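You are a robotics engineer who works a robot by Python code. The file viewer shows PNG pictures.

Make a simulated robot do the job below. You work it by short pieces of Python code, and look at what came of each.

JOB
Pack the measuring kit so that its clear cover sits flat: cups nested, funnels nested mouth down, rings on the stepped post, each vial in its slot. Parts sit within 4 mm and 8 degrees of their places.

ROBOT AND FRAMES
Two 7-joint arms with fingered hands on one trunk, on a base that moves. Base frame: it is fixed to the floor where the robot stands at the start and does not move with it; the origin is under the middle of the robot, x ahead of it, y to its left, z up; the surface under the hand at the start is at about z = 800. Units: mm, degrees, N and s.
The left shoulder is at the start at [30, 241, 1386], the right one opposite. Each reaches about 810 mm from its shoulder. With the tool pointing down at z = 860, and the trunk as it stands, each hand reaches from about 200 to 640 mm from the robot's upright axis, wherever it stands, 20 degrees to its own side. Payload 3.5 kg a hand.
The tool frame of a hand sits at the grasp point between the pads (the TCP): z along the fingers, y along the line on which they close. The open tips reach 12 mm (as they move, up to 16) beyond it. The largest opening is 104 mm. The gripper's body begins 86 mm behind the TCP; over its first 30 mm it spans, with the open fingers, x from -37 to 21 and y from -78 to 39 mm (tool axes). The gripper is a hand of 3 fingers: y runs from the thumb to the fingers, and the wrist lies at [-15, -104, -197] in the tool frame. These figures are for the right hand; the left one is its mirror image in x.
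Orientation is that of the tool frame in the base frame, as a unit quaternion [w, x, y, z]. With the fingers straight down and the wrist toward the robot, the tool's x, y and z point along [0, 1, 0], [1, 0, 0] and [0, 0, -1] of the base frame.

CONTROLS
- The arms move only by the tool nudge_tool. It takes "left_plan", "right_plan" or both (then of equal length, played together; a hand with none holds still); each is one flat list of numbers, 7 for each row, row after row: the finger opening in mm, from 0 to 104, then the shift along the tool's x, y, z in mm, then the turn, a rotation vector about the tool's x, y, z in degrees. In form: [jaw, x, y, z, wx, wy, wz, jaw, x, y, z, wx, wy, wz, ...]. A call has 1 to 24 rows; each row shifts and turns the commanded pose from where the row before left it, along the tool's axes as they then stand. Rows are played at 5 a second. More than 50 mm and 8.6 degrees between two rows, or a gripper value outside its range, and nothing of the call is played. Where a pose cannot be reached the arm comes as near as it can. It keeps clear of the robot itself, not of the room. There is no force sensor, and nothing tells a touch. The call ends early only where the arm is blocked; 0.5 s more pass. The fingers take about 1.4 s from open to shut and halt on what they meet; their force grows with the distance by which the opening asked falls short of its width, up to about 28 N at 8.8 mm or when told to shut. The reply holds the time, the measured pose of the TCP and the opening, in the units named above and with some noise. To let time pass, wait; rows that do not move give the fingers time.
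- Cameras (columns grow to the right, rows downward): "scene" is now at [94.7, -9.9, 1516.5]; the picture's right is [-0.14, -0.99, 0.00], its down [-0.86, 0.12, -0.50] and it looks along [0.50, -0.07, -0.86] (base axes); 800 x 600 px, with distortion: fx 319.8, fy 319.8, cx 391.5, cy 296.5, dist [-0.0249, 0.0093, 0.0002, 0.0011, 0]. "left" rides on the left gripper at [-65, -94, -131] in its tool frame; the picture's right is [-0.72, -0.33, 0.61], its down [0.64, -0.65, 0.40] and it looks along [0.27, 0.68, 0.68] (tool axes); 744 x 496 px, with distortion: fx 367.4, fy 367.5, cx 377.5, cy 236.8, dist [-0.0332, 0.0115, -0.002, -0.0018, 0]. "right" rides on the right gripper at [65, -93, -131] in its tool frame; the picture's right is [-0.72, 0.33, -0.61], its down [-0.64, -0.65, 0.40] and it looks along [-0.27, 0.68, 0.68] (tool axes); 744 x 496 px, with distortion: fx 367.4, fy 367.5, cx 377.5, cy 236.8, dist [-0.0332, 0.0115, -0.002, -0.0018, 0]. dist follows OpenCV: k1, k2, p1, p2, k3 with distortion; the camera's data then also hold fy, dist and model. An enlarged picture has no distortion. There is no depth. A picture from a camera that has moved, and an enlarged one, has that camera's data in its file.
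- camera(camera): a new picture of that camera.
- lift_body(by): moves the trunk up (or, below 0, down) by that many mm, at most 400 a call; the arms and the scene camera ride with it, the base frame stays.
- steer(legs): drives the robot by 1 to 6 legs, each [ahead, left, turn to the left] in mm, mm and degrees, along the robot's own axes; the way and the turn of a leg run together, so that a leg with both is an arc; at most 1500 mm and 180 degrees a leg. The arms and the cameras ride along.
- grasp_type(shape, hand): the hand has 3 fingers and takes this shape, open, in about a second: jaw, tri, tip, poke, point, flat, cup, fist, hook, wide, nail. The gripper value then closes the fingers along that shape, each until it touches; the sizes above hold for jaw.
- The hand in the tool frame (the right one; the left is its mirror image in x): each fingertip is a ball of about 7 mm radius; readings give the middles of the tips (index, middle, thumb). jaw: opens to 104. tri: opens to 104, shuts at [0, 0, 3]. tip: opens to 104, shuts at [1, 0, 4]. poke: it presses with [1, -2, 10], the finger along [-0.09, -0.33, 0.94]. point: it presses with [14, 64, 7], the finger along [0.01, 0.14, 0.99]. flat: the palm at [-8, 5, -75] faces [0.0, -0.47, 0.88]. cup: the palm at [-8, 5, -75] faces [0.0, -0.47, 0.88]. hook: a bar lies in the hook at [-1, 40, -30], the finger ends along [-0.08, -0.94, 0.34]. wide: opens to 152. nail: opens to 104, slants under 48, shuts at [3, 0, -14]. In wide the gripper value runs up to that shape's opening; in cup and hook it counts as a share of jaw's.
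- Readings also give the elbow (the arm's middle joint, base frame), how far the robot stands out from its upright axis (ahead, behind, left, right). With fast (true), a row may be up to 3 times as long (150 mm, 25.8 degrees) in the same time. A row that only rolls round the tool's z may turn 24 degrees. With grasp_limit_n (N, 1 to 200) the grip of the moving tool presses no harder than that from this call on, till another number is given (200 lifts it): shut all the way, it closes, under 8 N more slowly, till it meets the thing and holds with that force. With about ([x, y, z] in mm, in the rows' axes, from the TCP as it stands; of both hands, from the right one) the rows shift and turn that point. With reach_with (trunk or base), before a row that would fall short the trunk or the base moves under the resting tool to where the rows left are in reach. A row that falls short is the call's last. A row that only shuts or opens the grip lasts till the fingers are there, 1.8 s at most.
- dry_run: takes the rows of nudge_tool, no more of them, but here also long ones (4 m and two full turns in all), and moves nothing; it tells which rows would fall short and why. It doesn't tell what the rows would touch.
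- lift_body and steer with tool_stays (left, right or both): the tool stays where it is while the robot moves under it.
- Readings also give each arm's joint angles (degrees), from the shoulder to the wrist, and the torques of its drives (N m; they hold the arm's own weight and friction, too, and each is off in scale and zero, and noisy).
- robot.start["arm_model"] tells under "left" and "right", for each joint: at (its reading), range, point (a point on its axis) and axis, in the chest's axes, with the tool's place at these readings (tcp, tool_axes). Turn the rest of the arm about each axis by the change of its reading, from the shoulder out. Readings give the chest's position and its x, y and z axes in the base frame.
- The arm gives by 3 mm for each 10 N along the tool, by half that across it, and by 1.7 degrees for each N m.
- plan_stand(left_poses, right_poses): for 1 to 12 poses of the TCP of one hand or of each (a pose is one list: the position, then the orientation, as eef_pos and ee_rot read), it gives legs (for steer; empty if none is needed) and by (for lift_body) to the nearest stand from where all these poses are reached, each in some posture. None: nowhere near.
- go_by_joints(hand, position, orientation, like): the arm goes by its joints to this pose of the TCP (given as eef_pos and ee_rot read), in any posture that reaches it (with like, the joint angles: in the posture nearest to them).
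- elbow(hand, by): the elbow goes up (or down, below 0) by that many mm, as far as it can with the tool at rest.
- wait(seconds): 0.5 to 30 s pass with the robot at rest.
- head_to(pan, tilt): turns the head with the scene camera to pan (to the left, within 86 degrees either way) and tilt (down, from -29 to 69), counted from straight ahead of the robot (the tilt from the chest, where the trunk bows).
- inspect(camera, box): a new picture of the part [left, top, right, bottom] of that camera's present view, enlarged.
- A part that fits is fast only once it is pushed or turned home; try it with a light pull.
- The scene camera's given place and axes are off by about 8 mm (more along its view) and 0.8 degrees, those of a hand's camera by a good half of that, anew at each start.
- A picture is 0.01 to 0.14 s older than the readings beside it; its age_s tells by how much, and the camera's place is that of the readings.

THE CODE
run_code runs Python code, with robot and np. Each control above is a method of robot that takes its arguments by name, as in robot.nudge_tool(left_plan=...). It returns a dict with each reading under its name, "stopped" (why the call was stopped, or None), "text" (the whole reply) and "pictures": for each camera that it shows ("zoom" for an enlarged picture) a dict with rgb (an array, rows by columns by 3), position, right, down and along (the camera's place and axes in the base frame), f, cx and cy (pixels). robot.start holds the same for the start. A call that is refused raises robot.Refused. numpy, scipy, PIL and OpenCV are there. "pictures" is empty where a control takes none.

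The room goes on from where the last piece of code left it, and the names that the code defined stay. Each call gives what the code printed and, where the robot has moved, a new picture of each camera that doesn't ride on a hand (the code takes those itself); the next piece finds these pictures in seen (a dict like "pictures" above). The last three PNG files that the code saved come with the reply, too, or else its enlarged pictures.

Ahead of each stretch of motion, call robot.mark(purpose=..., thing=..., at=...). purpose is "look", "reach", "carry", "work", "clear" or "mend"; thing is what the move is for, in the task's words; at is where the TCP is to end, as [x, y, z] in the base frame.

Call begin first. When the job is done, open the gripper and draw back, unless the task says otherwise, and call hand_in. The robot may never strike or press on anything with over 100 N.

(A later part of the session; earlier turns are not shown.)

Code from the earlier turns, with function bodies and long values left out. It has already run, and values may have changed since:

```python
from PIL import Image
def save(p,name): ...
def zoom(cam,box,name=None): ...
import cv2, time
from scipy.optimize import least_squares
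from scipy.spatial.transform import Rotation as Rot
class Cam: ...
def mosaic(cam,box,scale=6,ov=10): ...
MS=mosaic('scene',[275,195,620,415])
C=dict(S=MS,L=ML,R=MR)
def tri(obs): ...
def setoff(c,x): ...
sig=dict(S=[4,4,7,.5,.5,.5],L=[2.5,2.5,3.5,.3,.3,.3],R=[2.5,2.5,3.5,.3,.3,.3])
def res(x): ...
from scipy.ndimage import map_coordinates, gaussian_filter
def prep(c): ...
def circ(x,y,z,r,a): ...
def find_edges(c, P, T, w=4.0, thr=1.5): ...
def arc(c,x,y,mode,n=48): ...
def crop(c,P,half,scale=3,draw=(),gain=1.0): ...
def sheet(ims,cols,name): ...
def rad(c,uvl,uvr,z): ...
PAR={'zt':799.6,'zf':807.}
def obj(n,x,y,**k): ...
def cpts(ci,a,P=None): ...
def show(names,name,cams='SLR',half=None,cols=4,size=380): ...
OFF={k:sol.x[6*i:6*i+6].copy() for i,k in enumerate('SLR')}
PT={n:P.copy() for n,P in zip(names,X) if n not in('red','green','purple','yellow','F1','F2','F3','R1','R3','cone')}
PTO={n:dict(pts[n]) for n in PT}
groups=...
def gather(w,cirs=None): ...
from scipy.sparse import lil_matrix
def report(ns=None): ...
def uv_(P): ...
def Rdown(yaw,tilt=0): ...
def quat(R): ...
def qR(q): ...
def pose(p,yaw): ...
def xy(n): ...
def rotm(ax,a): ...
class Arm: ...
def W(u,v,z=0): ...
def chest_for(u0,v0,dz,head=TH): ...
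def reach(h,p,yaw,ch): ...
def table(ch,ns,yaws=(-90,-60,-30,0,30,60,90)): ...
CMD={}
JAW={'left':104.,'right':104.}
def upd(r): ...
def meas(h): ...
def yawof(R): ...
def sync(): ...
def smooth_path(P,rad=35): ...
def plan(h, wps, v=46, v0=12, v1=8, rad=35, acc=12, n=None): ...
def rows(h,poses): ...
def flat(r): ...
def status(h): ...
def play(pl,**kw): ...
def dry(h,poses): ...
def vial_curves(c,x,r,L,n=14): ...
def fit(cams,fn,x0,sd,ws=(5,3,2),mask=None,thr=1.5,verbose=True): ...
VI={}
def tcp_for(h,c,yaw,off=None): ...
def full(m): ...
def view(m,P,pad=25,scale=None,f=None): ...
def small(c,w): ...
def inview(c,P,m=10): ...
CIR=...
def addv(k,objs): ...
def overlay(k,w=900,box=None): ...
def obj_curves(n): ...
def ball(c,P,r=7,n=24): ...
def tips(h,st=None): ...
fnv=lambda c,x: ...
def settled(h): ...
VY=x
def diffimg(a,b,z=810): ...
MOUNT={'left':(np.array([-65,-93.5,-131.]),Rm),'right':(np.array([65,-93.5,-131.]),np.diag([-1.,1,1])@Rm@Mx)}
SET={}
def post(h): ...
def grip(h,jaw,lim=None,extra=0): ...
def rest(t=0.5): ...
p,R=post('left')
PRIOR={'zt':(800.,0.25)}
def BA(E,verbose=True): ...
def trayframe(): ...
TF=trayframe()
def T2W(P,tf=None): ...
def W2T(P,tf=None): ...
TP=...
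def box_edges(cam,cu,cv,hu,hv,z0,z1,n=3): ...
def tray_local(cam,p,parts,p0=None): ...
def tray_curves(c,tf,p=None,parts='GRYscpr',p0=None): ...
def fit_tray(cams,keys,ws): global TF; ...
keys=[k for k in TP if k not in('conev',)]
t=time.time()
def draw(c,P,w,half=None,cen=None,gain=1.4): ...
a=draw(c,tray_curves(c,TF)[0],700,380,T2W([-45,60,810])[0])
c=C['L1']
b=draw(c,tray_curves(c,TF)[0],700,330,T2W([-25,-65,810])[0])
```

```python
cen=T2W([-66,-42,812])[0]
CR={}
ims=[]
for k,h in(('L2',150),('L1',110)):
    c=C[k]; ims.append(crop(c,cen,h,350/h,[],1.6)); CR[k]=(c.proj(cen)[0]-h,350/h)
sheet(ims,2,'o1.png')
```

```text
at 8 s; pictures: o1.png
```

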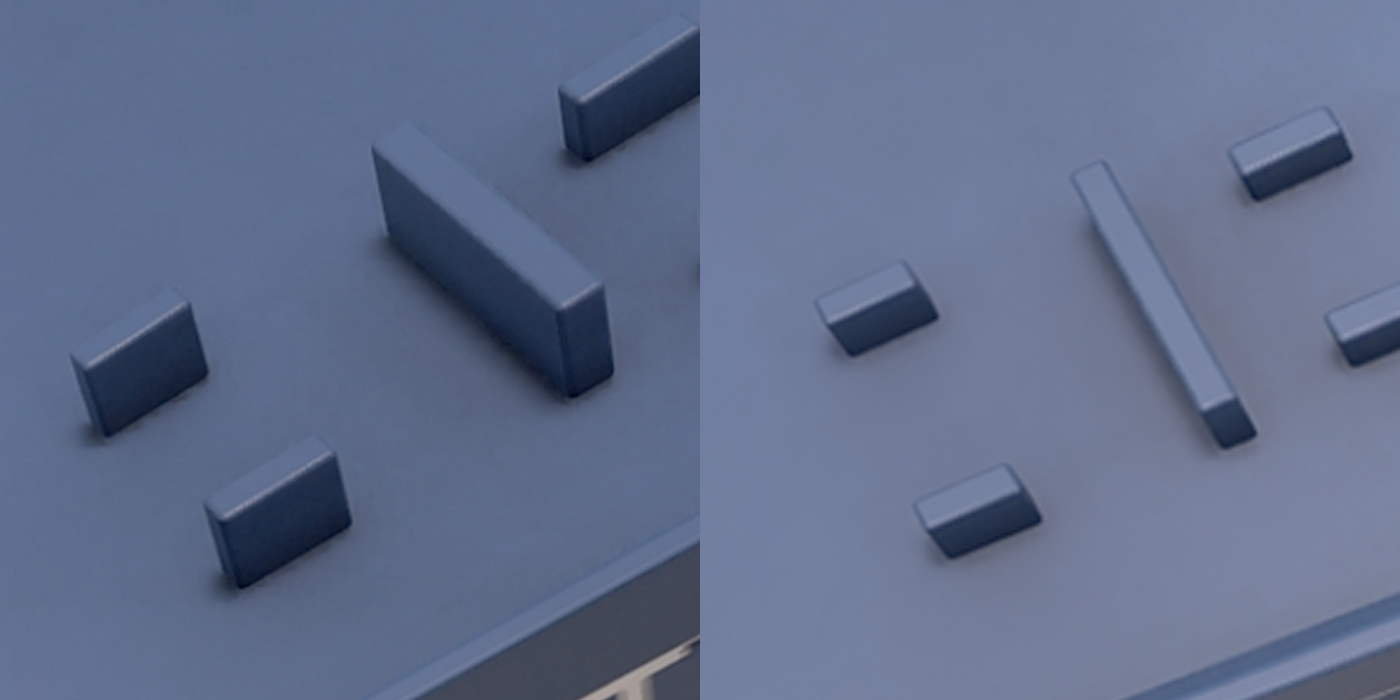

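```python
def cuv(k,p): o,s=CR[k]; return o+np.array(p,float)/s
for n,a,b in [('clipfar top near-left',(86,368),(128,323)),('clipfar bot near-left',(106,438),(153,356)),('clipfar bot near-right',(209,375),(240,318)),('clipfar top far-right',(173,285),(205,258)),
  ('clipnear top near-left',(220,519),(227,531)),('clipnear bot near-left',(241,589),(250,559)),('clipnear bot near-right',(353,524),(343,519)),('clipnear top far-right',(318,434),(308,462)),
  ('stop top near-left',(560,310),(501,411)),('stop top near-right',(605,284),(537,394)),('stop bot near-left',(570,400),(523,450)),('stop bot near-right',(614,374),(558,433)),('stop top far-left',(372,146),(371,174)),('Yclip top nl',(579,103),(544,171)),('Yclip bot nl',(586,162),(557,201))]:
    print(n,W2T(tri([(C['L2'],cuv('L2',a)),(C['L1'],cuv('L1',b))]))[0])
```

```text
clipfar top near-left [-57.91 -27.86 816.99]
clipfar bot near-left [-57.72 -27.81 809.19]
clipfar bot near-right [-57.91 -35.45 809.36]
clipfar top far-right [-55.25 -35.54 816.88]
clipnear top near-left [-78.95 -27.7  817.54]
clipnear bot near-left [-78.55 -27.77 809.5 ]
clipnear bot near-right [-78.36 -35.54 809.29]
clipnear top far-right [-75.89 -35.55 816.72]
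stop top near-left [-78.86 -49.79 818.08]
stop top near-right [-78.58 -52.63 817.73]
stop bot near-left [-78.81 -49.71 809.47]
stop bot near-right [-78.56 -52.57 809.25]
stop top far-left [-55.02 -49.84 817.74]
Yclip top nl [-59.57 -61.   814.62]
Yclip bot nl [-59.93 -60.84 809.52]
at 8 s; pictures: none, as the robot has not moved
```

```python
TP.update(us=-66.8,gR=10.4,gG=9.4,gY=8.4,hR=7.9,hG=6.9,hY=5.9,ct=1.45,cl=3.95,st=1.45,sl=11.95,sh=8.8,zf=809.3,seatr=34.8,seatri=31.9,seatv=79.2,postv=-79.2,vG=76.4,vR=-6.2,vY=-81.1,sG=37.5,sR=45,sY=30,cG=21,cR=25.5,cY=16.5)
fit_tray([C[k] for k in('L','L1','L2','S','S2')],['zf','us','vG','vR','vY','seatv','postv','seatz','seatr','seatri','sR','sY','sG'],(1.2,1)); print(TF,{k:round(v,1) for k,v in TP.items()})
# held vial, in tool frame
p,R=SET['left']; c=view('L',np.vstack([tips('left'),p]),55); cs=view('S',np.vstack([tips('left'),p]),25)
def dark_mask(c,P,uv,lim=75):
    g=c.rgb.astype(float).mean(2); m=cv2.erode(g,np.ones((9,9)))
    return map_coordinates(m,[uv[:,1],uv[:,0]],order=0)>lim
def heldvial(r,L): return lambda c,x: vial_curves(c,x,r,L,22)
x0=[*(p+R@[2.5,1.5,7.5]),yawof(R)-90,0]
x=fit([c,cs],heldvial(5.9,54.8),x0,[3,3,2,4,4],ws=(4,3,2),thr=0.8,mask=dark_mask)
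print((x[:3]-p)@R,x[3]+90-yawof(R))
sheet([crop(c,p+[0,0,-5],240,1.1,[heldvial(5.9,54.8)(c,x)[0]],1.3),crop(cs,p,150,1.76,[heldvial(5.9,54.8)(cs,x)[0]],1.3)],2,'o1.png')
```

```text
[529.31  23.07 -15.02] {'zf': 809.2, 'us': -66.9, 'vG': 76.4, 'vR': -5.9, 'vY': -81.2, 'cG': 21, 'cR': 25.5, 'cY': 16.5, 'gG': 9.4, 'gR': 10.4, 'gY': 8.4, 'hG': 6.9, 'hR': 7.9, 'hY': 5.9, 'sG': 37.8, 'sR': 45.1, 'sY': 30.0, 'ct': 1.4, 'cl': 4.0, 'st': 1.4, 'sl': 11.9, 'sh': 8.8, 'seatv': 80.1, 'postv': -79.1, 'conev': 0.0, 'seatz': 815.5, 'seatr': 34.3, 'seatri': 31.1, 'conez': 823.2, 'coner': 7.6, 'conezb': 814.1, 'conerb': 16.8, 'pr': 19.8, 'pdr': 3.5, 'pdz': 12.1, 'uF': 58.2, 'uN': -101.7, 'vE': 130.2, 'rt': 5.2, 'rz': 818.1}
fit [376.62 179.84 838.06 -78.   -10.78] inl 22/31
[-0.1  -5.17 -4.36] 2.1258946442348456
at 8 s; pictures: o1.png
```

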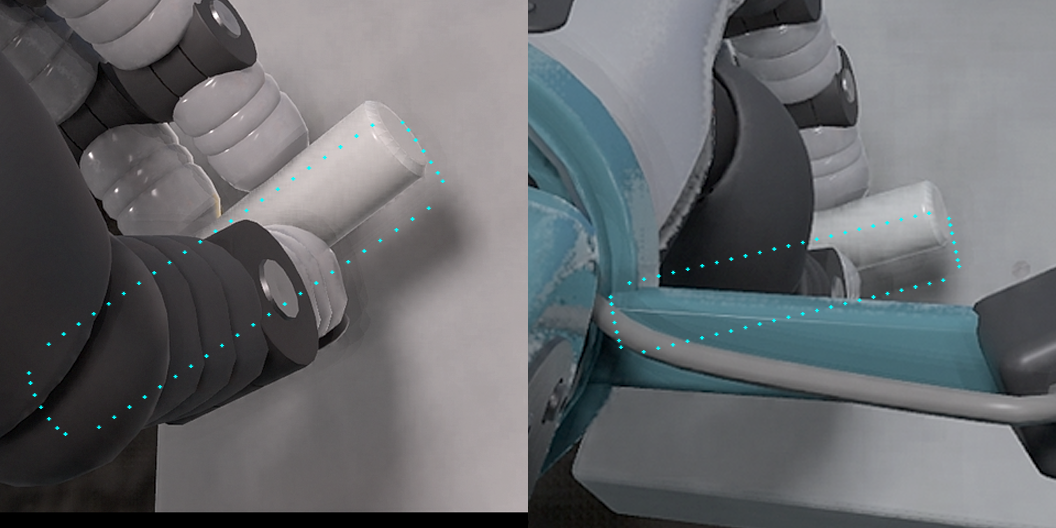

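```python
def uncrop(c,cen,half,scale,pts): return c.proj(cen)[0]-half+np.array(pts,float)/scale
def vial_from_picks(obs,r,L,x0,sd):
    # obs: (cam, silhouette pts, end-centre pt, sign of that end)
    x0=np.array(x0,float)
    def f(x):
        cen=x[:3]; yw,pt=np.radians(x[3:5]); a=np.array([np.cos(yw)*np.cos(pt),np.sin(yw)*np.cos(pt),np.sin(pt)]); o=[]
        for c,sp,e,sg in obs:
            for d in c.ray(sp):
                n=np.cross(a,d); n/=np.linalg.norm(n); o.append((abs((cen-c.pos)@n)-r)/0.2)
            if e is not None:
                d=c.ray(e)[0]; q=cen+sg*a*L/2-c.pos; o+=list((q-d*(q@d))/0.4)
        return np.r_[o,(x-x0)/sd]
    s=least_squares(f,x0); print('picks',s.x,'rms %.2f'%np.sqrt(np.mean(s.fun**2))); return s.x
oL=uncrop(c,p+[0,0,-5],240,1.1,[(250,187),(365,101),(335,250),(418,181),(397,135)]); oS=uncrop(cs,p,150,1.76,[(815-528,212),(922-528,181),(840-528,270),(938-528,245),(938-528,212)])
x=vial_from_picks([(c,oL[:4],oL[4],1),(cs,oS[:4],oS[4],1)],5.95,55,x0,[4,4,3,5,5])
print((x[:3]-p)@R,x[3]+90-yawof(R))
sheet([crop(c,p+[0,0,-5],240,0.8,[heldvial(5.9,54.8)(c,x)[0]],1.3),crop(cs,p,150,1.28,[heldvial(5.9,54.8)(cs,x)[0]],1.3)],2,'o1.png')
```

```text
picks [389.   187.73 821.74 -77.7   -5.61] rms 2.09
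[ 5.57  8.4  11.94] 2.428907623309014
at 8 s; pictures: o1.png
```

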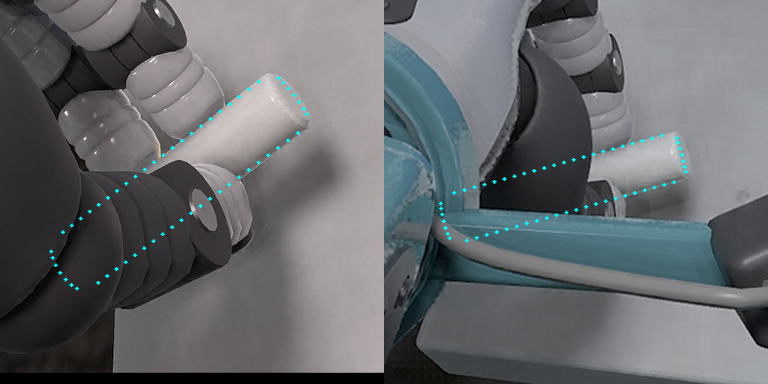

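```python
def slot(k): return T2W([TP['us'],TP['v'+k],TP['zf']])[0]
offY=np.array([3.0,4.0,7.0]); yw=TF[2]
g=tcp_for('left',slot('Y')+[0,0,6+14],yw,offY); p,R=CMD['left']
robot.mark(purpose='carry',thing='yellow vial',at=flat(g))
pl=plan('left',[(p[0]+8,p[1]-15,856,8,0),(g[0]-3,g[1]+12,856,yw,0),(*g,yw,0)],v=40,rad=30)
play({'left':pl}); p,R=post('left')
def register(c,parts='GRYscpr',ws=(3,2,1.2),mask=None,verbose=True):
    # refine this view's pose against the tray model
    P,T=tray_curves(c,TF,parts=parts); k=inview(c,P); P,T=P[k],T[k]; x=np.zeros(6); sd=np.array([1.,1.,1.,.15,.15,.15]) 
    if c.mount=='S': sd=np.array([1,1,.6,.05,.05,.05])
    for w in ws:
        setoff(c,OFF[c.mount]+x); ppm=c.f/np.mean((P-c.pos)@c.R[2]); idx,uv,n=find_edges(c,P,T,max(2.,w*ppm/2.5),1.0)
        col=np.stack([map_coordinates(c.rgb[...,i].astype(float),[uv[:,1],uv[:,0]],order=1) for i in range(3)],1)
        k=col[:,2]>1.25*col[:,0]; idx,uv,n=idx[k],uv[k],n[k]
        def f(x):
            setoff(c,OFF[c.mount]+x); return np.r_[((c.proj(P[idx])-uv)*n).sum(1)/ppm/(0.15*w),x/sd]
        x=least_squares(f,x,loss='cauchy',x_scale=sd).x
    r=f(x)[:-6]*0.15*w; c.dv=x
    if verbose: print('reg',c.mount,x,'inl %d/%d'%((np.abs(r)<0.3).sum(),len(r)))
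    return P
c=view('L',T2W([[-90,-130,809],[0,-79,870],[-90,-20,809],[-40,-130,809],[20,-100,809]]),15,scale=3); cs=view('S',T2W([[-100,-130,809],[0,-79,870],[-100,0,809]]),5)
Pc=register(c); Ps=register(cs)
cen=slot('Y')+[0,0,15]
sheet([crop(c,cen,250,1.4,[Pc],1.3),crop(cs,cen,175,2,[Ps],1.3)],2,'o1.png')
```

```text
10 rows
left pos [437.8 -40.5 837.4] yaw -15.0 err [-1.21 -0.61  1.2 ] rot [-0.1   0.5   0.07] w 12.9 tips [[-5.9, 11.9, 3.6], [11.1, 13.0, 3.0], [-1.7, -9.3, 2.6]] t 10.7
 settled [436.14 -41.02 839.07] err [-2.87 -1.13  2.88] rot [-0.18  0.27  0.13]
reg L [-1.45  0.08  1.19  0.03 -0.06  0.03] inl 45/48
reg S [-0.08  0.03 -0.15  0.01 -0.   -0.02] inl 76/109
at 11 s; pictures: scene, o1.png
```

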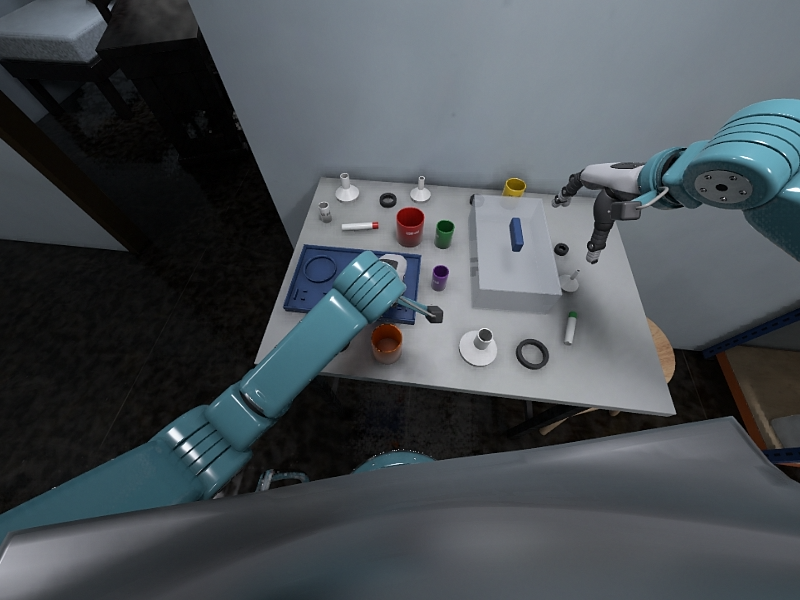

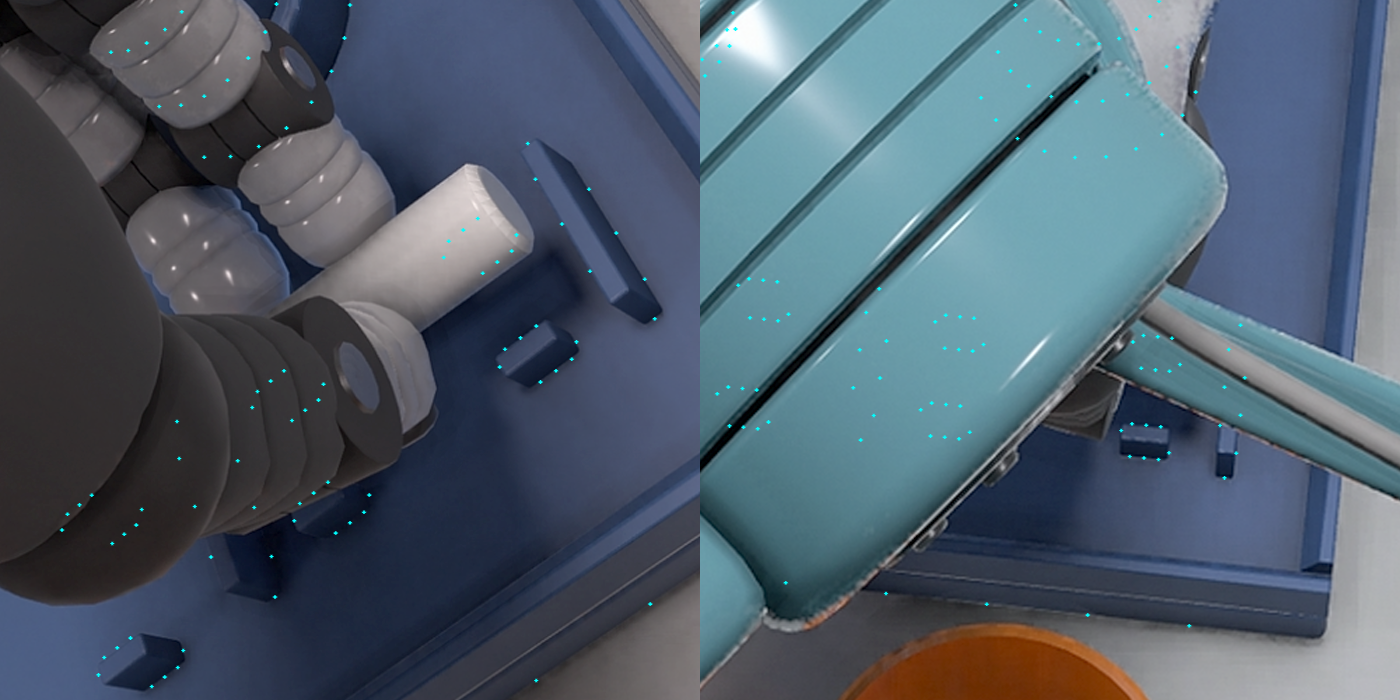

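```python
def sub(c,P,pad=10):
    d=view(c.mount,P,pad); d.dv=c.dv; setoff(d,OFF[c.mount]+c.dv); return d
def tool_of(c,h):
    t,Rm=MOUNT[h]; Ro=Rot.from_rotvec(np.radians(OFF[c.mount][3:])).as_matrix()
    R0=Ro.T@c.R; p0=c.pos-OFF[c.mount][:3]@R0; R=R0.T@Rm; return p0-R@t,R
o=uncrop(c,cen,250,1.4,[(330,263),(400,211),(464,166),(425,331),(470,297),(525,255),(503,205)])
pt,Rt=tool_of(c,'left'); print('tool',pt,pt-CMD['left'][0],np.degrees(Rot.from_matrix(Rt@CMD['left'][1].T).as_rotvec()))
x0=[*(pt+Rt@[3,3,7.5]),yawof(Rt)-90,0]
x=vial_from_picks([(c,o[:6],o[6],1)],5.95,55,x0,[4,4,1,5,5])
a=np.array([np.cos(np.radians(x[3])),np.sin(np.radians(x[3])),0]); d=sub(c,np.array([x[:3]+a*30,x[:3]-a*5]),22)
def vis_part(r,L,t0,t1):
    def fn(c,x):
        P,T=vial_curves(c,x,r,L,60); a=T[0]; s=np.r_[np.tile(np.linspace(-L/2+3,L/2-3,60),2),[L/2]*7,[-L/2]*7]
        k=(s>=t0)&(s<=t1); return P[k],T[k]
    return fn
for r_ in(5.9,6.0):
    xx=fit([d],vis_part(r_,54.8,6,30),x,[4,4,4,5,5],ws=(1.5,1,0.6),thr=1.2); print(r_,'tool',(xx[:3]-pt)@Rt,'tray',W2T(xx[:3])[0]-[TP['us'],TP['vY'],TP['zf']+6],xx[3]+90-TF[2],xx[4])
# same radius check while it lay on the table
fr=lambda c,x: vial_curves(c,[x[0],x[1],806,x[2],0],x[3],x[4],20)
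fit([C['L2']],fr,[*VY[:2],VY[2],6,55],[3,3,3,1,2],ws=(4,2,1),thr=0.8)
sheet([crop(d,x[:3]+a*18,230,1.2,[vis_part(6,54.8,6,30)(d,xx)[0]],1.2)],1,'o1.png')
```

```text
tool [437.55 -40.03 838.97] [-1.46 -0.14  2.77] [-0.22  0.33  0.15]
picks [ 442.31  -37.72  831.98 -107.06   -0.25] rms 0.57
fit [ 441.68  -38.01  832.57 -107.14    0.24] inl 48/48
5.9 tool [3.05 3.5  6.36] tray [-1.91 -0.5  17.38] -2.116474124926297 0.2397186188012077
fit [ 443.42  -37.76  830.21 -107.18    0.3 ] inl 49/49
6.0 tool [3.75 5.13 8.72] tray [-0.3   0.2  15.01] -2.1535462915439023 0.3010763363540697
fit [382.35 183.32 -79.89   5.99  53.83] inl 53/54
at 11 s; pictures: o1.png
```

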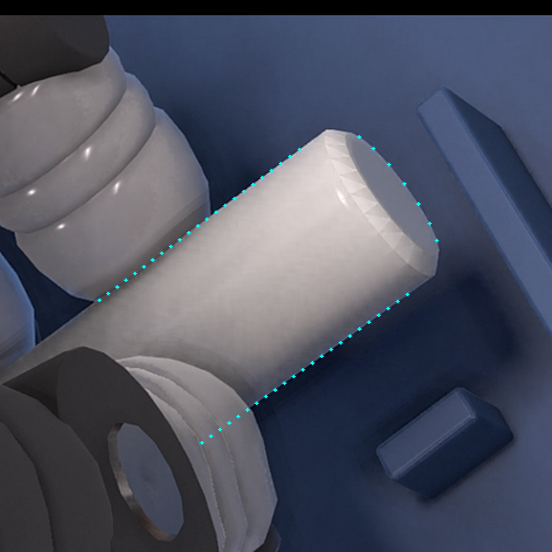

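```python
def tdelta(du,dv,dz): return T2W([du,dv,dz],[0,0,TF[2]])[0]
def lower(h,d,dyaw=0,n=4,jaw=None,drot=None):
    p,R=CMD[h]; ps=[]; d=np.array(d,float)
    fz=np.array({1:[1],2:[.6,1],3:[.35,.75,1],4:[.25,.6,.85,1],5:[.2,.48,.72,.9,1],6:[.14,.38,.6,.78,.92,1],7:[.1,.3,.5,.68,.82,.93,1],8:[.08,.24,.42,.58,.72,.84,.94,1]}[n]); fl=np.minimum(1,(np.arange(n)+1)/min(2,max(1,n//2)))
    rv=np.radians(np.array([0,0,dyaw])+(0 if drot is None else np.array(drot)))
    for a,b in zip(fz,fl): ps.append((p+[d[0]*b,d[1]*b,d[2]*a],Rot.from_rotvec(rv*b).as_matrix()@R,JAW[h] if jaw is None else jaw))
    robot_at=ps[-1][0]
    return play({h:ps})
d_=tdelta(0.7,0.6,-13)
robot.mark(purpose='carry',thing='yellow vial',at=flat(CMD['left'][0]+d_))
lower('left',d_,2.1,4)
c=view('L',T2W([[-90,-130,809],[0,-79,870],[-90,-20,809],[-40,-130,809],[20,-100,809]]),15,scale=3); Pc=register(c)
pt2,Rt2=tool_of(c,'left'); print('tool',pt2,pt2-CMD['left'][0])
x0=[*(pt2+Rt2@[3.4,4.3,7.5]),yawof(Rt2)-92.1,0]
xx=fit([c],vis_part(5.95,54.8,6,30),x0,[2,2,1,3,3],ws=(2,1,0.6),thr=1.2); print('tool',(xx[:3]-pt2)@Rt2,'tray',W2T(xx[:3])[0]-[TP['us'],TP['vY'],TP['zf']+6],xx[3]+90-TF[2],xx[4])
sheet([crop(c,slot('Y')+[0,0,8],230,1.2,[],1.3)],1,'o1.png')
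```

```text
4 rows
left pos [439.5 -40.5 828.3] yaw -13.1 err [-0.34 -1.01  5.1 ] rot [-0.23  0.11 -0.15] w 11.3 tips [[-5.7, 10.2, 3.2], [10.7, 11.5, 3.5], [-0.9, -8.7, 1.3]] t 11.8
reg L [-0.44 -1.25 -0.24 -0.01 -0.03  0.08] inl 49/49
tool [439.54 -40.39 828.87] [-0.31 -0.9   5.67]
fit [ 445.59  -37.45  820.58 -101.82  -11.2 ] inl 20/21
tool [4.29 5.23 8.26] tray [1.73 1.06 5.39] 3.2004079939504795 -11.19860857267038
at 12 s; pictures: scene, o1.png
```

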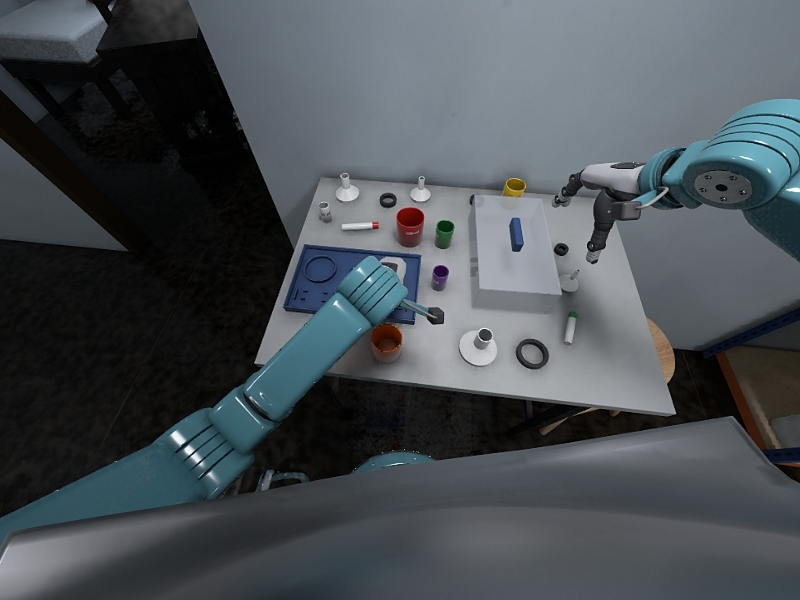

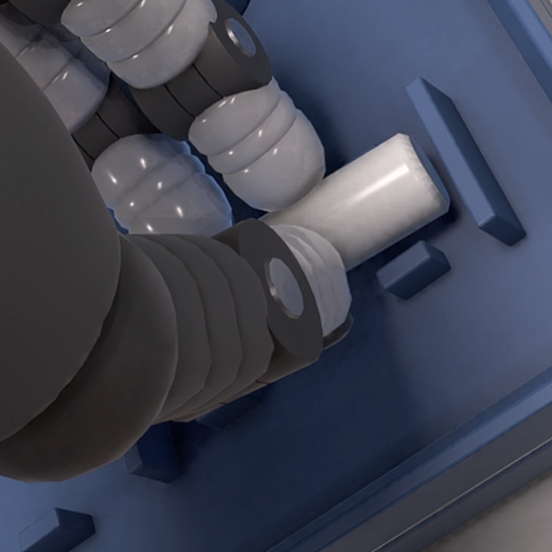

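```python
cen2=slot('Y')+[0,0,8]
o=uncrop(c,cen2,230,1.2,[(268,213),(325,178),(398,135),(348,270),(395,244),(440,219),(430,172)])
x=vial_from_picks([(c,o[:6],o[6],1)],5.97,55,xx,[4,4,2,5,5])
a=np.array([np.cos(np.radians(x[3])),np.sin(np.radians(x[3])),0]); d=sub(c,np.array([x[:3]+a*30,x[:3]-a*5]),22)
def ax(x): yw,pt=np.radians(x[3:5]); return np.array([np.cos(yw)*np.cos(pt),np.sin(yw)*np.cos(pt),np.sin(pt)])
for r_ in(5.9,6.0):
    xx=fit([d],vis_part(r_,54.8,6,30),x,[4,4,4,5,5],ws=(1.5,1,0.6),thr=1.2); print(r_,'tray',W2T(xx[:3])[0]-[TP['us'],TP['vY'],TP['zf']+6],xx[3]+90-TF[2],xx[4],'end',W2T(xx[:3]+27.4*ax(xx))[0]-[TP['us'],TP['vY'],TP['zf']+6])
sheet([crop(d,x[:3]+a*22,230,1.2,[vis_part(6,54.8,6,30)(d,xx)[0],tray_curves(d,TF)[0]],1.2)],1,'o1.png')
```

```text
picks [ 444.29  -36.77  820.6  -104.64  -11.2 ] rms 0.35
fit [ 443.06  -37.18  822.01 -104.9    -9.4 ] inl 45/45
5.9 tray [-0.8   0.66  6.82] 0.1290116431594459 -9.396440323513364 end [ -0.73 -26.37   2.34]
fit [ 445.01  -36.76  819.11 -105.03   -8.66] inl 46/46
6.0 tray [0.98 1.57 3.91] -0.008675103781156324 -8.66035936415255 end [  0.98 -25.51  -0.21]
at 12 s; pictures: o1.png
```

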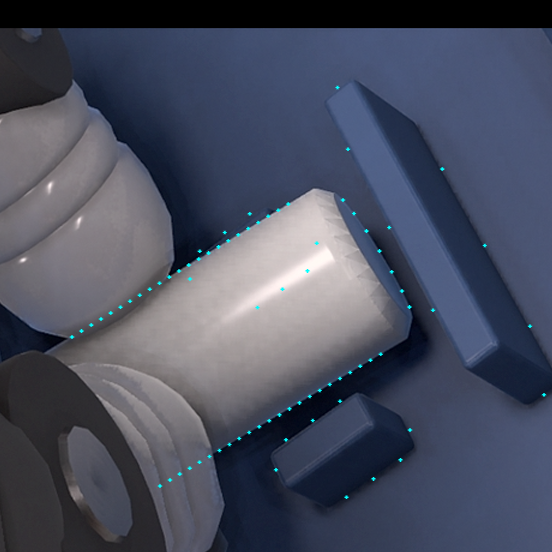

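```python
p,R=CMD['left']; q1=p+tdelta(-0.4,-0.8,3.0); q2=p+tdelta(-0.8,-2.4,3.0); q3=p+tdelta(-0.8,-2.4,0)
robot.mark(purpose='mend',thing='yellow vial',at=flat(q3))
play({'left':[(q1,R,0),(q2,R,0),(q3,R,0)]})
c=view('L',T2W([[-90,-130,809],[0,-79,870],[-90,-20,809],[-40,-130,809],[20,-100,809]]),15,scale=3); Pc=register(c)
pt3,Rt3=tool_of(c,'left'); print('tool',pt3,pt3-CMD['left'][0],W2T(pt3)-W2T(pt2))
x0=xx.copy(); x0[:3]+=pt3-pt2; x0[4]=-5
d=sub(c,np.array([x[:3]+a*30,x[:3]-a*5]),22)
xx=fit([d],vis_part(6,54.8,6,30),x0,[4,4,4,5,8],ws=(5,3,1.5,1,0.6),thr=1.5); print('tray',W2T(xx[:3])[0]-[TP['us'],TP['vY'],TP['zf']+6],xx[3]+90-TF[2],xx[4],'end',W2T(xx[:3]+27.4*ax(xx))[0]-[TP['us'],TP['vY'],TP['zf']+6])
sheet([crop(d,x[:3]+a*22,230,1.2,[vis_part(6,54.8,6,30)(d,xx)[0]],1.2)],1,'o1.png')
```

```text
3 rows
left pos [438.4 -41.4 827.8] yaw -12.9 err [-0.05  0.2   4.6 ] rot [-0.23  0.11  0.01] w 11.7 tips [[-5.7, 10.2, 3.2], [10.9, 13.0, 3.1], [0.1, -8.3, 1.2]] t 12.5
reg L [-0.05 -0.51 -0.09 -0.02 -0.21  0.23] inl 47/49
tool [437.95 -42.13 828.73] [-0.5  -0.53  5.53] [[-1.08 -2.09 -0.14]]
fit [ 444.22  -37.5   818.71 -105.6    -6.27] inl 41/42
tray [0.41 0.65 3.51] -0.57714776310989 -6.266025021489384 end [  0.14 -26.58   0.52]
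at 13 s; pictures: scene, o1.png
```

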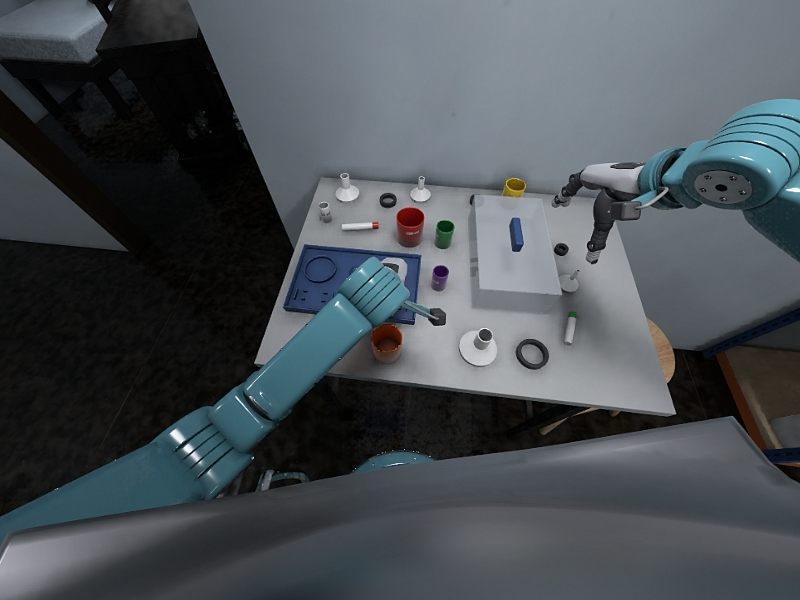

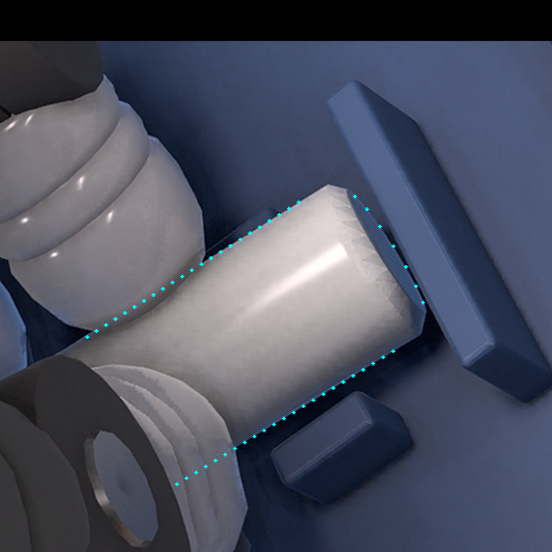

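```python
robot.mark(purpose='clear',thing='yellow vial',at=[450,360,950])
p,R=CMD['left']
play({'left':[(p+[0,0,1.5],R,24),(p+[0,0,2.5],R,24),(p+[0,0,3],R,24)]})
p,R=CMD['left']; y=yawof(R)
pl=plan('left',[(p[0],p[1],905,y,26),(450,150,945,-30,30),(450,360,950,-45,30)],rad=[40,100])
print(dry('left',pl))
play({'left':pl})
cs=view('S',T2W([[-100,-130,809],[60,-130,809],[-100,130,809],[60,130,809]]),3); register(cs)
ch=view('S',np.array([meas('left')[0],meas('left')[0]+[0,0,130]]),25)
fl=full('L')
sheet([crop(cs,slot('Y'),120,2,[],1.3),small(ch,640),small(fl,640)],3,'o1.png')
```

```text
3 rows
left pos [438.2 -41.5 825.8] yaw -13.1 err [-0.25  0.1  -0.4 ] rot [-0.05  0.25 -0.15] w 23.1 tips [[-5.2, 17.6, 3.4], [11.3, 18.0, 3.3], [0.0, -17.2, 2.3]] t 13.6
every row is in reach
left fingertips at the last pose, as now bent (base frame): [[458.0, 344.0, 945.0], [470.0, 356.0, 946.0], [438.0, 373.0, 947.0]]
15 rows
left pos [450.6 361.6 949.5] yaw -45.0 err [ 0.6  1.6 -0.5] rot [-0.51  0.04  0.03] w 29.4 tips [[-6.2, 21.3, 3.6], [11.2, 22.8, 3.8], [-0.6, -23.4, 3.3]] t 16.9
reg S [-0.04 -0.36  0.16  0.03  0.01 -0.01] inl 259/304
at 17 s; pictures: scene, o1.png
```

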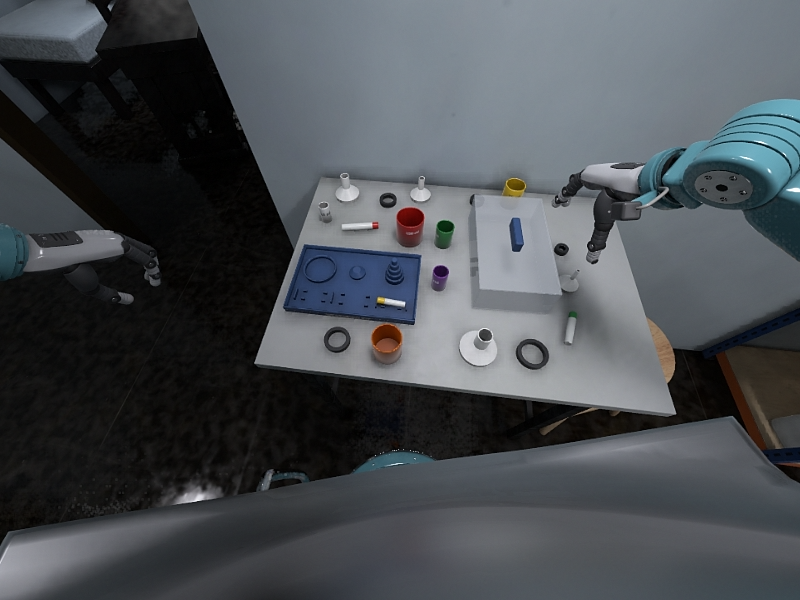

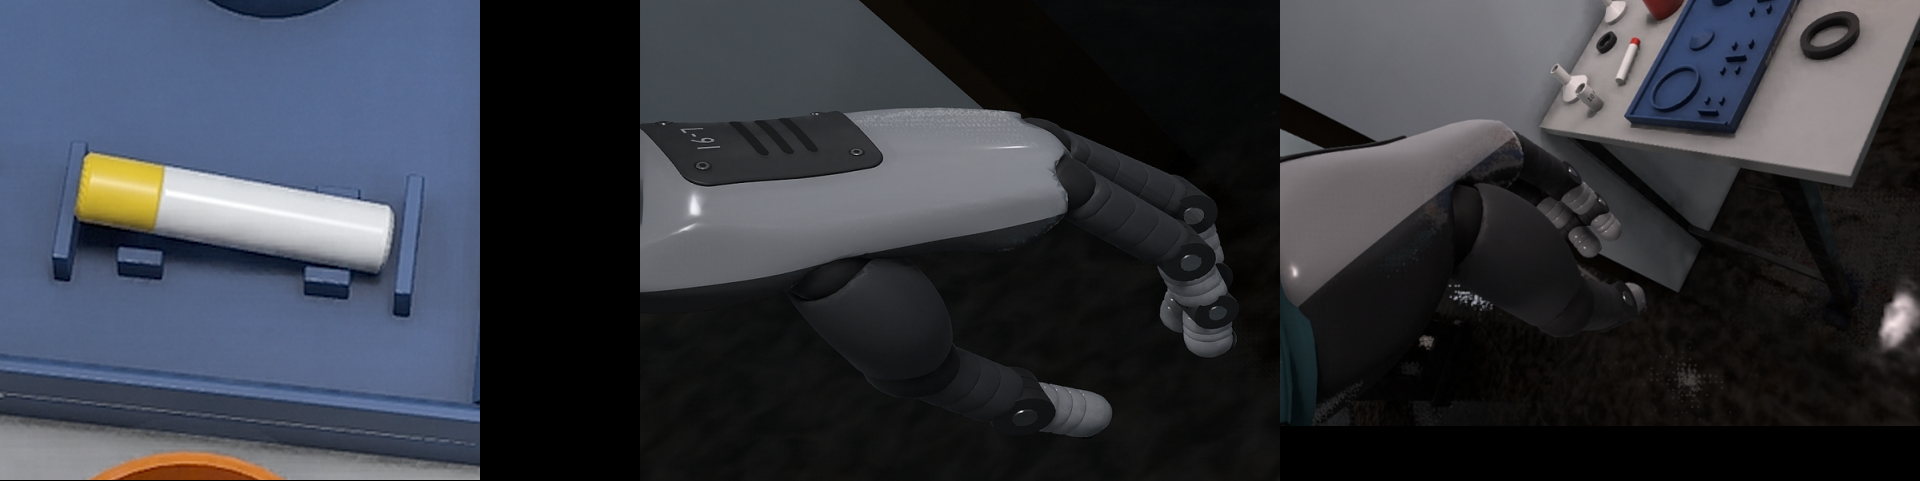

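```python
def slotrep(k,x,r):
    print(k,'off',W2T(x[:3])[0]-[TP['us'],TP['v'+k],TP['zf']+r],'yaw %.1f pitch %.1f'%((x[3]-TF[2]+180)%180-90,x[4]))
d=sub(cs,slot('Y')+np.array([[0,35,0],[0,-35,0]]),5)
xx=fit([d],heldvial(6,54.8),[*(slot('Y')+[0,0,10]),TF[2]-90,-7],[1,3,4,1,8],ws=(4,2,1),thr=1.5); slotrep('Y',xx,6)
print('ends',[W2T(xx[:3]+s*27.4*ax(xx))[0]-[TP['us'],TP['vY'],TP['zf']+6] for s in(1,-1)])
p,R=meas('left'); s=ch.rgb.shape[1]/640
def onx(c,uv,x,p,R):
    d=c.ray(uv)@R; o=(c.pos-p)@R; return o+d*((x-o[0])/d[:,0])[:,None]
for n,uv,xp in [('idx DIP',(1217,313),-14),('idx PIP',(1190,262),-15),('idx MCP',(1070,185),-14),('mid PIP',(1193,214),3),('mid MCP',(1045,135),10),('thumb IP',(1025,418),-10),('thumb MCP',(895,365),-5),('idx tip',(1208,338),-6),('th tip',(1090,413),0)]:
    print(n,onx(ch,[(np.array(uv)-[640,0])*s],xp,p,R)[0])
sheet([crop(d,slot('Y'),100,3.5,[heldvial(6,54.8)(d,xx)[0]],1.3)],1,'o1.png')
```

```text
fit [ 443.55  -37.15  819.32 -104.93   -8.62] inl 57/58
Y off [-0.33  0.82  4.12] yaw 0.1 pitch -8.6
ends [array([ -0.29, -26.27,   0.01]), array([-0.38, 27.91,  8.23])]
idx DIP [-14.    32.51  -9.39]
idx PIP [-15.    39.14 -33.26]
idx MCP [-14.    32.9  -79.45]
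mid PIP [  3.    51.47 -33.54]
mid MCP [ 10.    39.06 -81.05]
thumb IP [-10.   -30.08 -17.8 ]
thumb MCP [ -5.   -38.04 -56.28]
idx tip [-6.   24.19  3.73]
th tip [ -0.   -18.86   4.48]
at 17 s; pictures: o1.png
```

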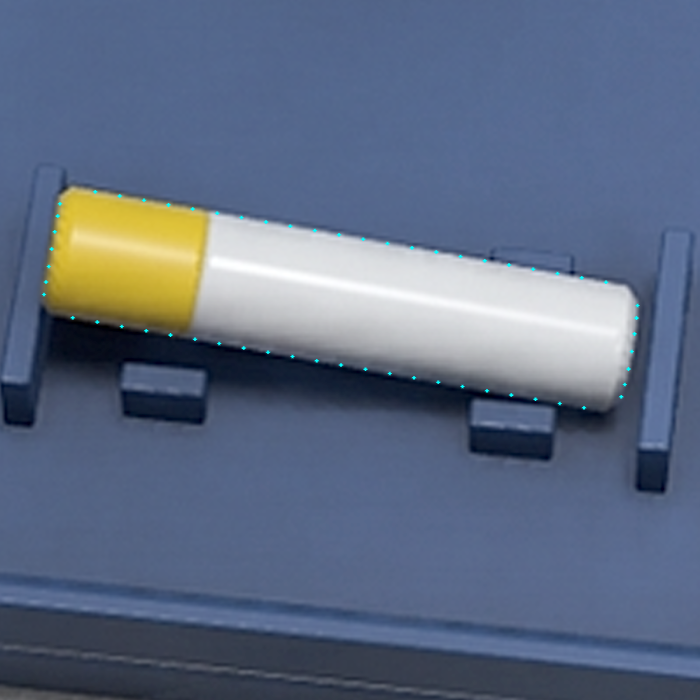

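```python
def onvial(r,L): return lambda c,x: vial_curves(c,[x[0],x[1],800+r,x[2],0],r,L,20)
cs=view('S',np.array([[346,-368,807]])+np.array([[45,45,0],[-45,-45,0]]),3)
VG=fit([cs],onvial(7,69.8),VI['vG'][[0,1,3]],[5,5,5],thr=1.)
yw=63.; g=tcp_for('right',[*VG[:2],860],yw,[-11.5,1.5,0]); print(g,(PT['cNR']-g)@Rdown(yw))
robot.mark(purpose='reach',thing='green vial',at=flat([g[0],g[1],812]))
pl=plan('right',[(g[0],g[1],930,yw,30),(*g,yw,30)],rad=40)
print(dry('right',pl))
play({'right':pl}); post('right')
C['R2']=mosaic('right',[0,0,430,496],scale=3); C['R2'].mount='R'; setoff(C['R2'],OFF['R'])
c=C['R2']; Image.fromarray(small(c,620)).save('o1.png')
```

```text
fit [ 345.02 -369.06  148.08] inl 48/54
[ 334.1  -365.17  860.  ] [-32.06  47.47 -13.63]
every row is in reach
right fingertips at the last pose, as now bent (base frame): [[355.0, -311.0, 856.0], [370.0, -318.0, 855.0], [307.0, -418.0, 857.0]]
13 rows
right pos [ 334.8 -365.4  858.3] yaw 63.2 err [ 0.7  -0.23 -1.7 ] rot [-0.22  0.05  0.18] w 31.2 tips [[5.8, 21.1, 4.0], [-11.2, 22.1, 3.4], [-1.4, -22.1, 2.1]] t 20.0
 settled [ 333.66 -364.86  859.35] err [-0.44  0.31 -0.65] rot [-0.16 -0.11  0.18]
at 20 s; pictures: scene, o1.png
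```

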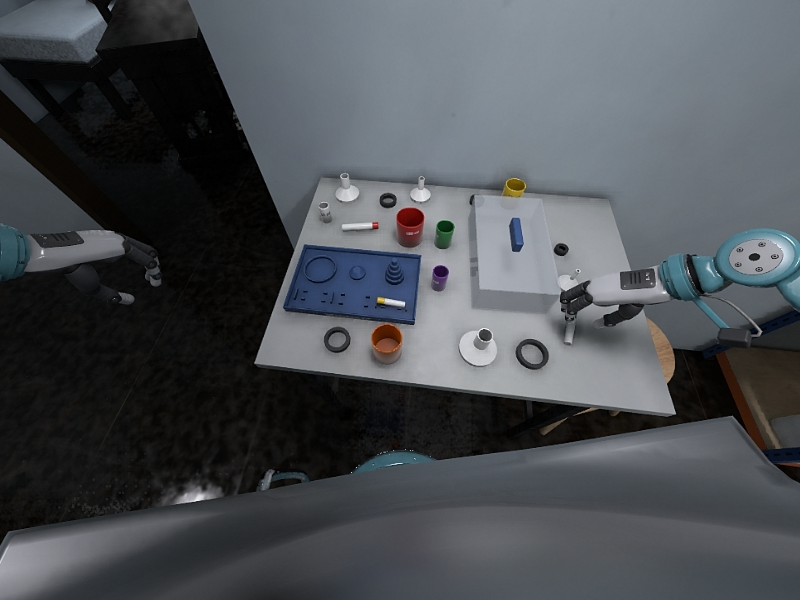

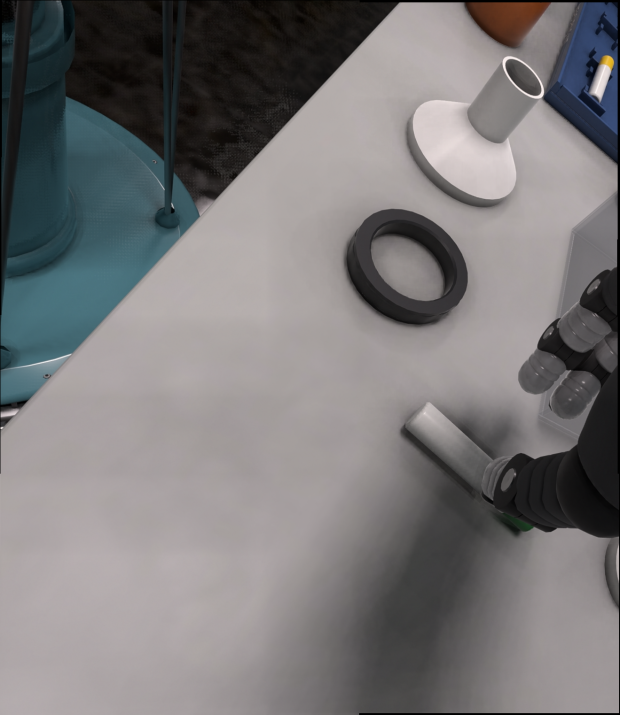

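```python
c=C['R2']; s=c.rgb.shape[1]/620
for z in(200,250,300): 
    P=c.onz(np.array([(168,216),(4,356),(199,212),(130,127),(50,376),(77,225)])*s,z); print(z,P[:,:2].ravel(),np.linalg.norm(P[:,:2],axis=1))
for yy in(0,50,100):
    d=c.ray(np.array([(168,216),(168,0),(184,0)])*s); print(yy,(c.pos+d*((yy-c.pos[1])/d[:,1])[:,None]).ravel())
C['L4']=mosaic('left',[290,0,744,200],scale=4); C['L4'].mount='L'; setoff(C['L4'],OFF['L'])
addv('R2',['R5','F4']); addv('L4',['R4','R3','seat','cone','F2'])
PRIOR['seat.ri']=(31.5,1); PRIOR.pop('seat.r')
for w in (6,4,3,2): BA(gather(w),w==2)
report(['seat','cone','post','R5','F4','R4']); print(C['R2'].dv,C['L4'].dv)
x=fit([c],onvial(7,69.8),VG,[5,5,5],thr=1.,ws=(5,3,1.5)); 
sheet([overlay('R2',500),overlay('L4',800)],2,'o1.png')
```

```text
200 [ 158.15  133.52   69.57 -128.74  191.68  159.86   72.38  267.96  114.72 -142.34   71.81   70.88] [206.98 146.33 249.6  277.57 182.81 100.9 ]
250 [ 162.8    98.52   79.78 -147.28  194.23  123.21   82.42  224.52  122.1  -160.03   81.88   39.81] [190.29 167.5  230.01 239.17 201.29  91.05]
300 [ 167.46   63.51   90.   -165.82  196.78   86.55   92.45  181.08  129.48 -177.72   91.96    8.74] [179.1  188.67 214.97 203.31 219.89  92.37]
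0 [175.9    0.   390.72 149.61   0.   660.03 159.13   0.   667.12]
50 [169.25  50.   319.3  139.86  50.   620.35 150.5   50.   628.28]
100 [162.61 100.   247.88 130.11 100.   580.68 141.88 100.   589.45]
rms 0.182 5
S [-6.55 -1.42  2.52 -0.58  0.73 -0.22] sd [1.02 0.76 0.73]
L [ 1.05 -0.38  0.27  0.18  0.2   0.5 ] sd [0.69 0.61 0.66]
R [ 3.58  2.81 -7.76 -0.16  0.45 -0.  ] sd [0.66 0.62 0.76]
seat {'x': 547.6, 'y': 100.1, 'z': 815.9, 'r': 33.4, 'ri': 31.7}
cone {'x': 528.0, 'y': 22.9, 'z': 823.3, 'r': 7.7, 'rb': 16.9, 'zb': 814.4}
post {'x': 507.6, 'y': -53.5, 'z': 868.5, 'r': 5.5, 'r0': 19.9, 'z0': 806.0, 'r1': 16.4, 'z1': 821.7, 'r2': 12.9, 'z2': 833.7, 'r3': 9.4, 'z3': 845.6, 'r4': 5.9, 'z4': 857.6}
R5 {'x': 306.0, 'y': -279.5, 'r': 27.9, 'ri': 21.0}
F4 {'x': 331.1, 'y': -184.1, 'z': 864.2, 'r': 34.5, 'rs': 13.0, 'rsi': 11.2, 'zs': 807.8}
R4 {'x': 384.5, 'y': 73.3, 'r': 24.4, 'ri': 17.4}
{'zt': 800.0, 'zf': 809.5, 'zr': 810.7}
[-0.15 -0.06  0.09  0.    0.02  0.01] [-0.19  0.13 -0.24  0.08  0.08  0.1 ]
fit [ 344.45 -367.18  147.96] inl 27/33
at 20 s; pictures: o1.png
```

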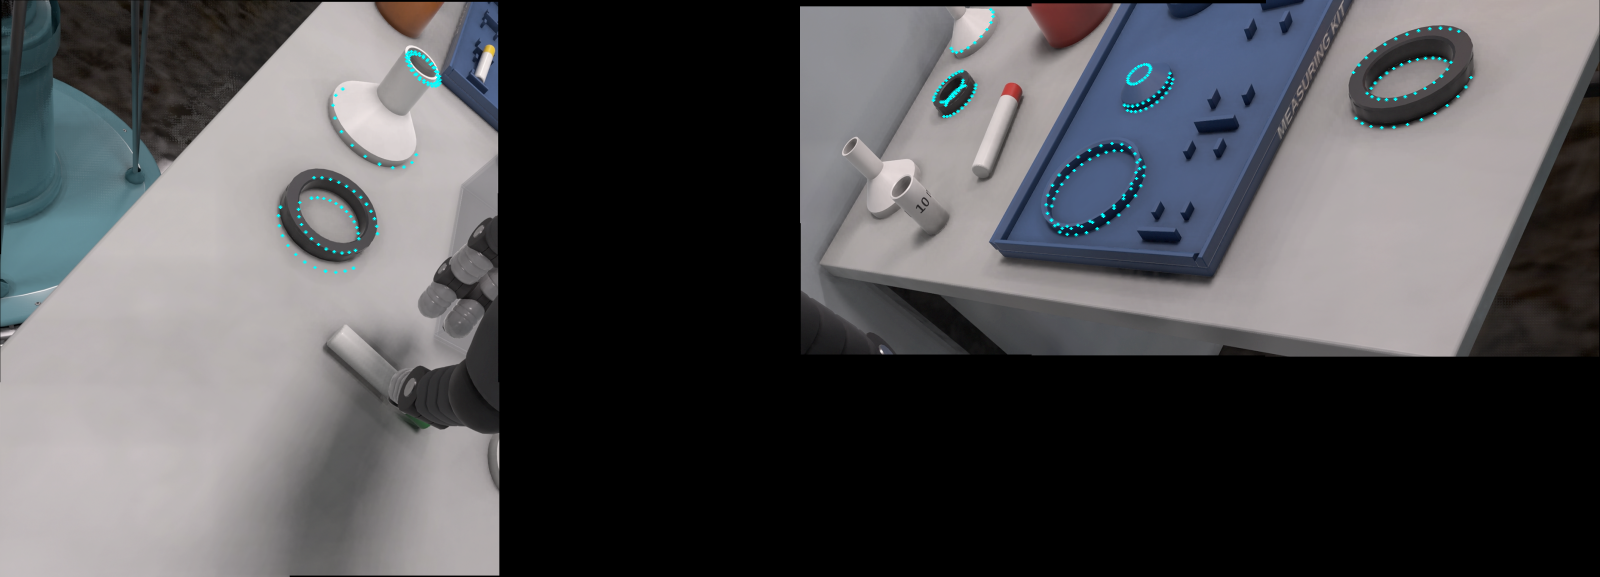

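```python
def seed(c,P,uv,sd=(5,5,5,.3,.3,.3)):
    P=np.array(P,float); uv=np.array(uv,float)
    def f(x): setoff(c,OFF[c.mount]+x); return np.r_[(c.proj(P)-uv).ravel()/2,x/np.array(sd)]
    x=least_squares(f,np.zeros(6)).x; r=f(x); c.dv=x; print('seed',x,np.abs(r[:-6]).max()*2)
c=C['R2']; s=c.rgb.shape[1]/620
seed(c,[[*xy('R5'),810.7],[*xy('F4'),864.2],[*xy('F4'),804]],np.array([(409,260),(522,77),(463,154)])*s)
def refine(k,ws=(10,6,3)):
    c=C[k]; cs=[ci[:4]+([k],) for ci in CIR if k in ci[4]]; x=c.dv.copy(); sd=np.array([5,5,5,.3,.3,.3])
    for w in ws:
        E=gather(w,cs)
        def f(x):
            setoff(c,OFF[c.mount]+x); return np.r_[np.concatenate([((c.proj(cpts(ci,a))-uv)*n).sum(1)/(w/4) for ci,k,a,uv,n in E]),x/sd]
        x=least_squares(f,x,loss='cauchy',x_scale=sd).x; r=f(x)
    c.dv=x; print(k,x,(np.abs(r[:-6])<1).sum(),len(r)-6)
refine('R2'); 
c=C['L4']; c.dv=np.zeros(6); setoff(c,OFF['L']); s=c.rgb.shape[1]/800
refine('L4')
for w in (3,3,2): BA(gather(w),w==2)
report(['seat','cone','post','R5','F4','R4']); 
for k in C: print(k,C[k].dv)
c=C['R2']; x=fit([c],onvial(7,69.8),VG,[5,5,5],thr=1.,ws=(8,5,3,1.5)); x2=fit([C['S2']],onvial(7,69.8),VG,[5,5,5],thr=1.)
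sheet([overlay('R2',500)[:400],overlay('L4',800)],2,'o1.png')
```

```text
seed [ 3.    5.67 -1.1  -0.19  0.13  0.4 ] 2.2814322231685082
R2 [ 0.92  5.63 -3.79  0.03  0.09 -0.02] 108 143
L4 [-0.1   0.07 -0.17  0.1   0.2  -0.06] 165 251
rms 0.176 4
S [-9.33  1.23  1.5  -0.6   0.62 -0.46] sd [0.97 0.73 0.72]
L [ 0.1   2.51 -0.31  0.01  0.12  0.28] sd [0.65 0.57 0.65]
R [  0.54   4.06 -10.69   0.01   0.37  -0.23] sd [0.62 0.6  0.7 ]
seat {'x': 545.8, 'y': 101.5, 'z': 815.8, 'r': 33.6, 'ri': 31.5}
cone {'x': 525.5, 'y': 24.4, 'z': 823.5, 'r': 7.6, 'rb': 16.8, 'zb': 814.5}
post {'x': 504.9, 'y': -51.9, 'z': 868.5, 'r': 5.5, 'r0': 19.9, 'z0': 806.0, 'r1': 16.4, 'z1': 821.6, 'r2': 12.9, 'z2': 833.6, 'r3': 9.4, 'z3': 845.6, 'r4': 5.9, 'z4': 857.5}
R5 {'x': 302.4, 'y': -276.7, 'r': 27.9, 'ri': 21.0}
F4 {'x': 328.1, 'y': -181.8, 'z': 863.4, 'r': 34.5, 'rs': 13.0, 'rsi': 11.2, 'zs': 807.4}
R4 {'x': 382.5, 'y': 75.4, 'r': 24.4, 'ri': 17.4}
{'zt': 800.0, 'zf': 809.5, 'zr': 810.6}
S [ 0.07 -0.21  0.08 -0.    0.01 -0.  ]
L [ 0.61 -0.07 -0.05 -0.02 -0.02 -0.04]
R [ 0.09 -0.18  0.04 -0.1   0.01 -0.02]
S1 [-0.13  0.17 -0.07 -0.01  0.   -0.  ]
L1 [-0.47  0.57  0.24  0.06 -0.02  0.04]
R1 [ 0.12  0.02 -0.11  0.04 -0.02  0.02]
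L2 [ 0.19 -0.05 -0.05 -0.05 -0.03 -0.03]
S2 [-0.06  0.05 -0.   -0.01  0.01 -0.01]
L3 [-0.28 -0.43  0.04 -0.02  0.02  0.02]
R2 [-0.19  0.29 -0.11  0.06  0.03 -0.02]
L4 [-0.04  0.06 -0.19  0.04  0.06  0.02]
fit [ 342.32 -368.45  148.16] inl 36/41
fit [ 345.61 -370.01  147.9 ] inl 35/45
at 20 s; pictures: o1.png
```

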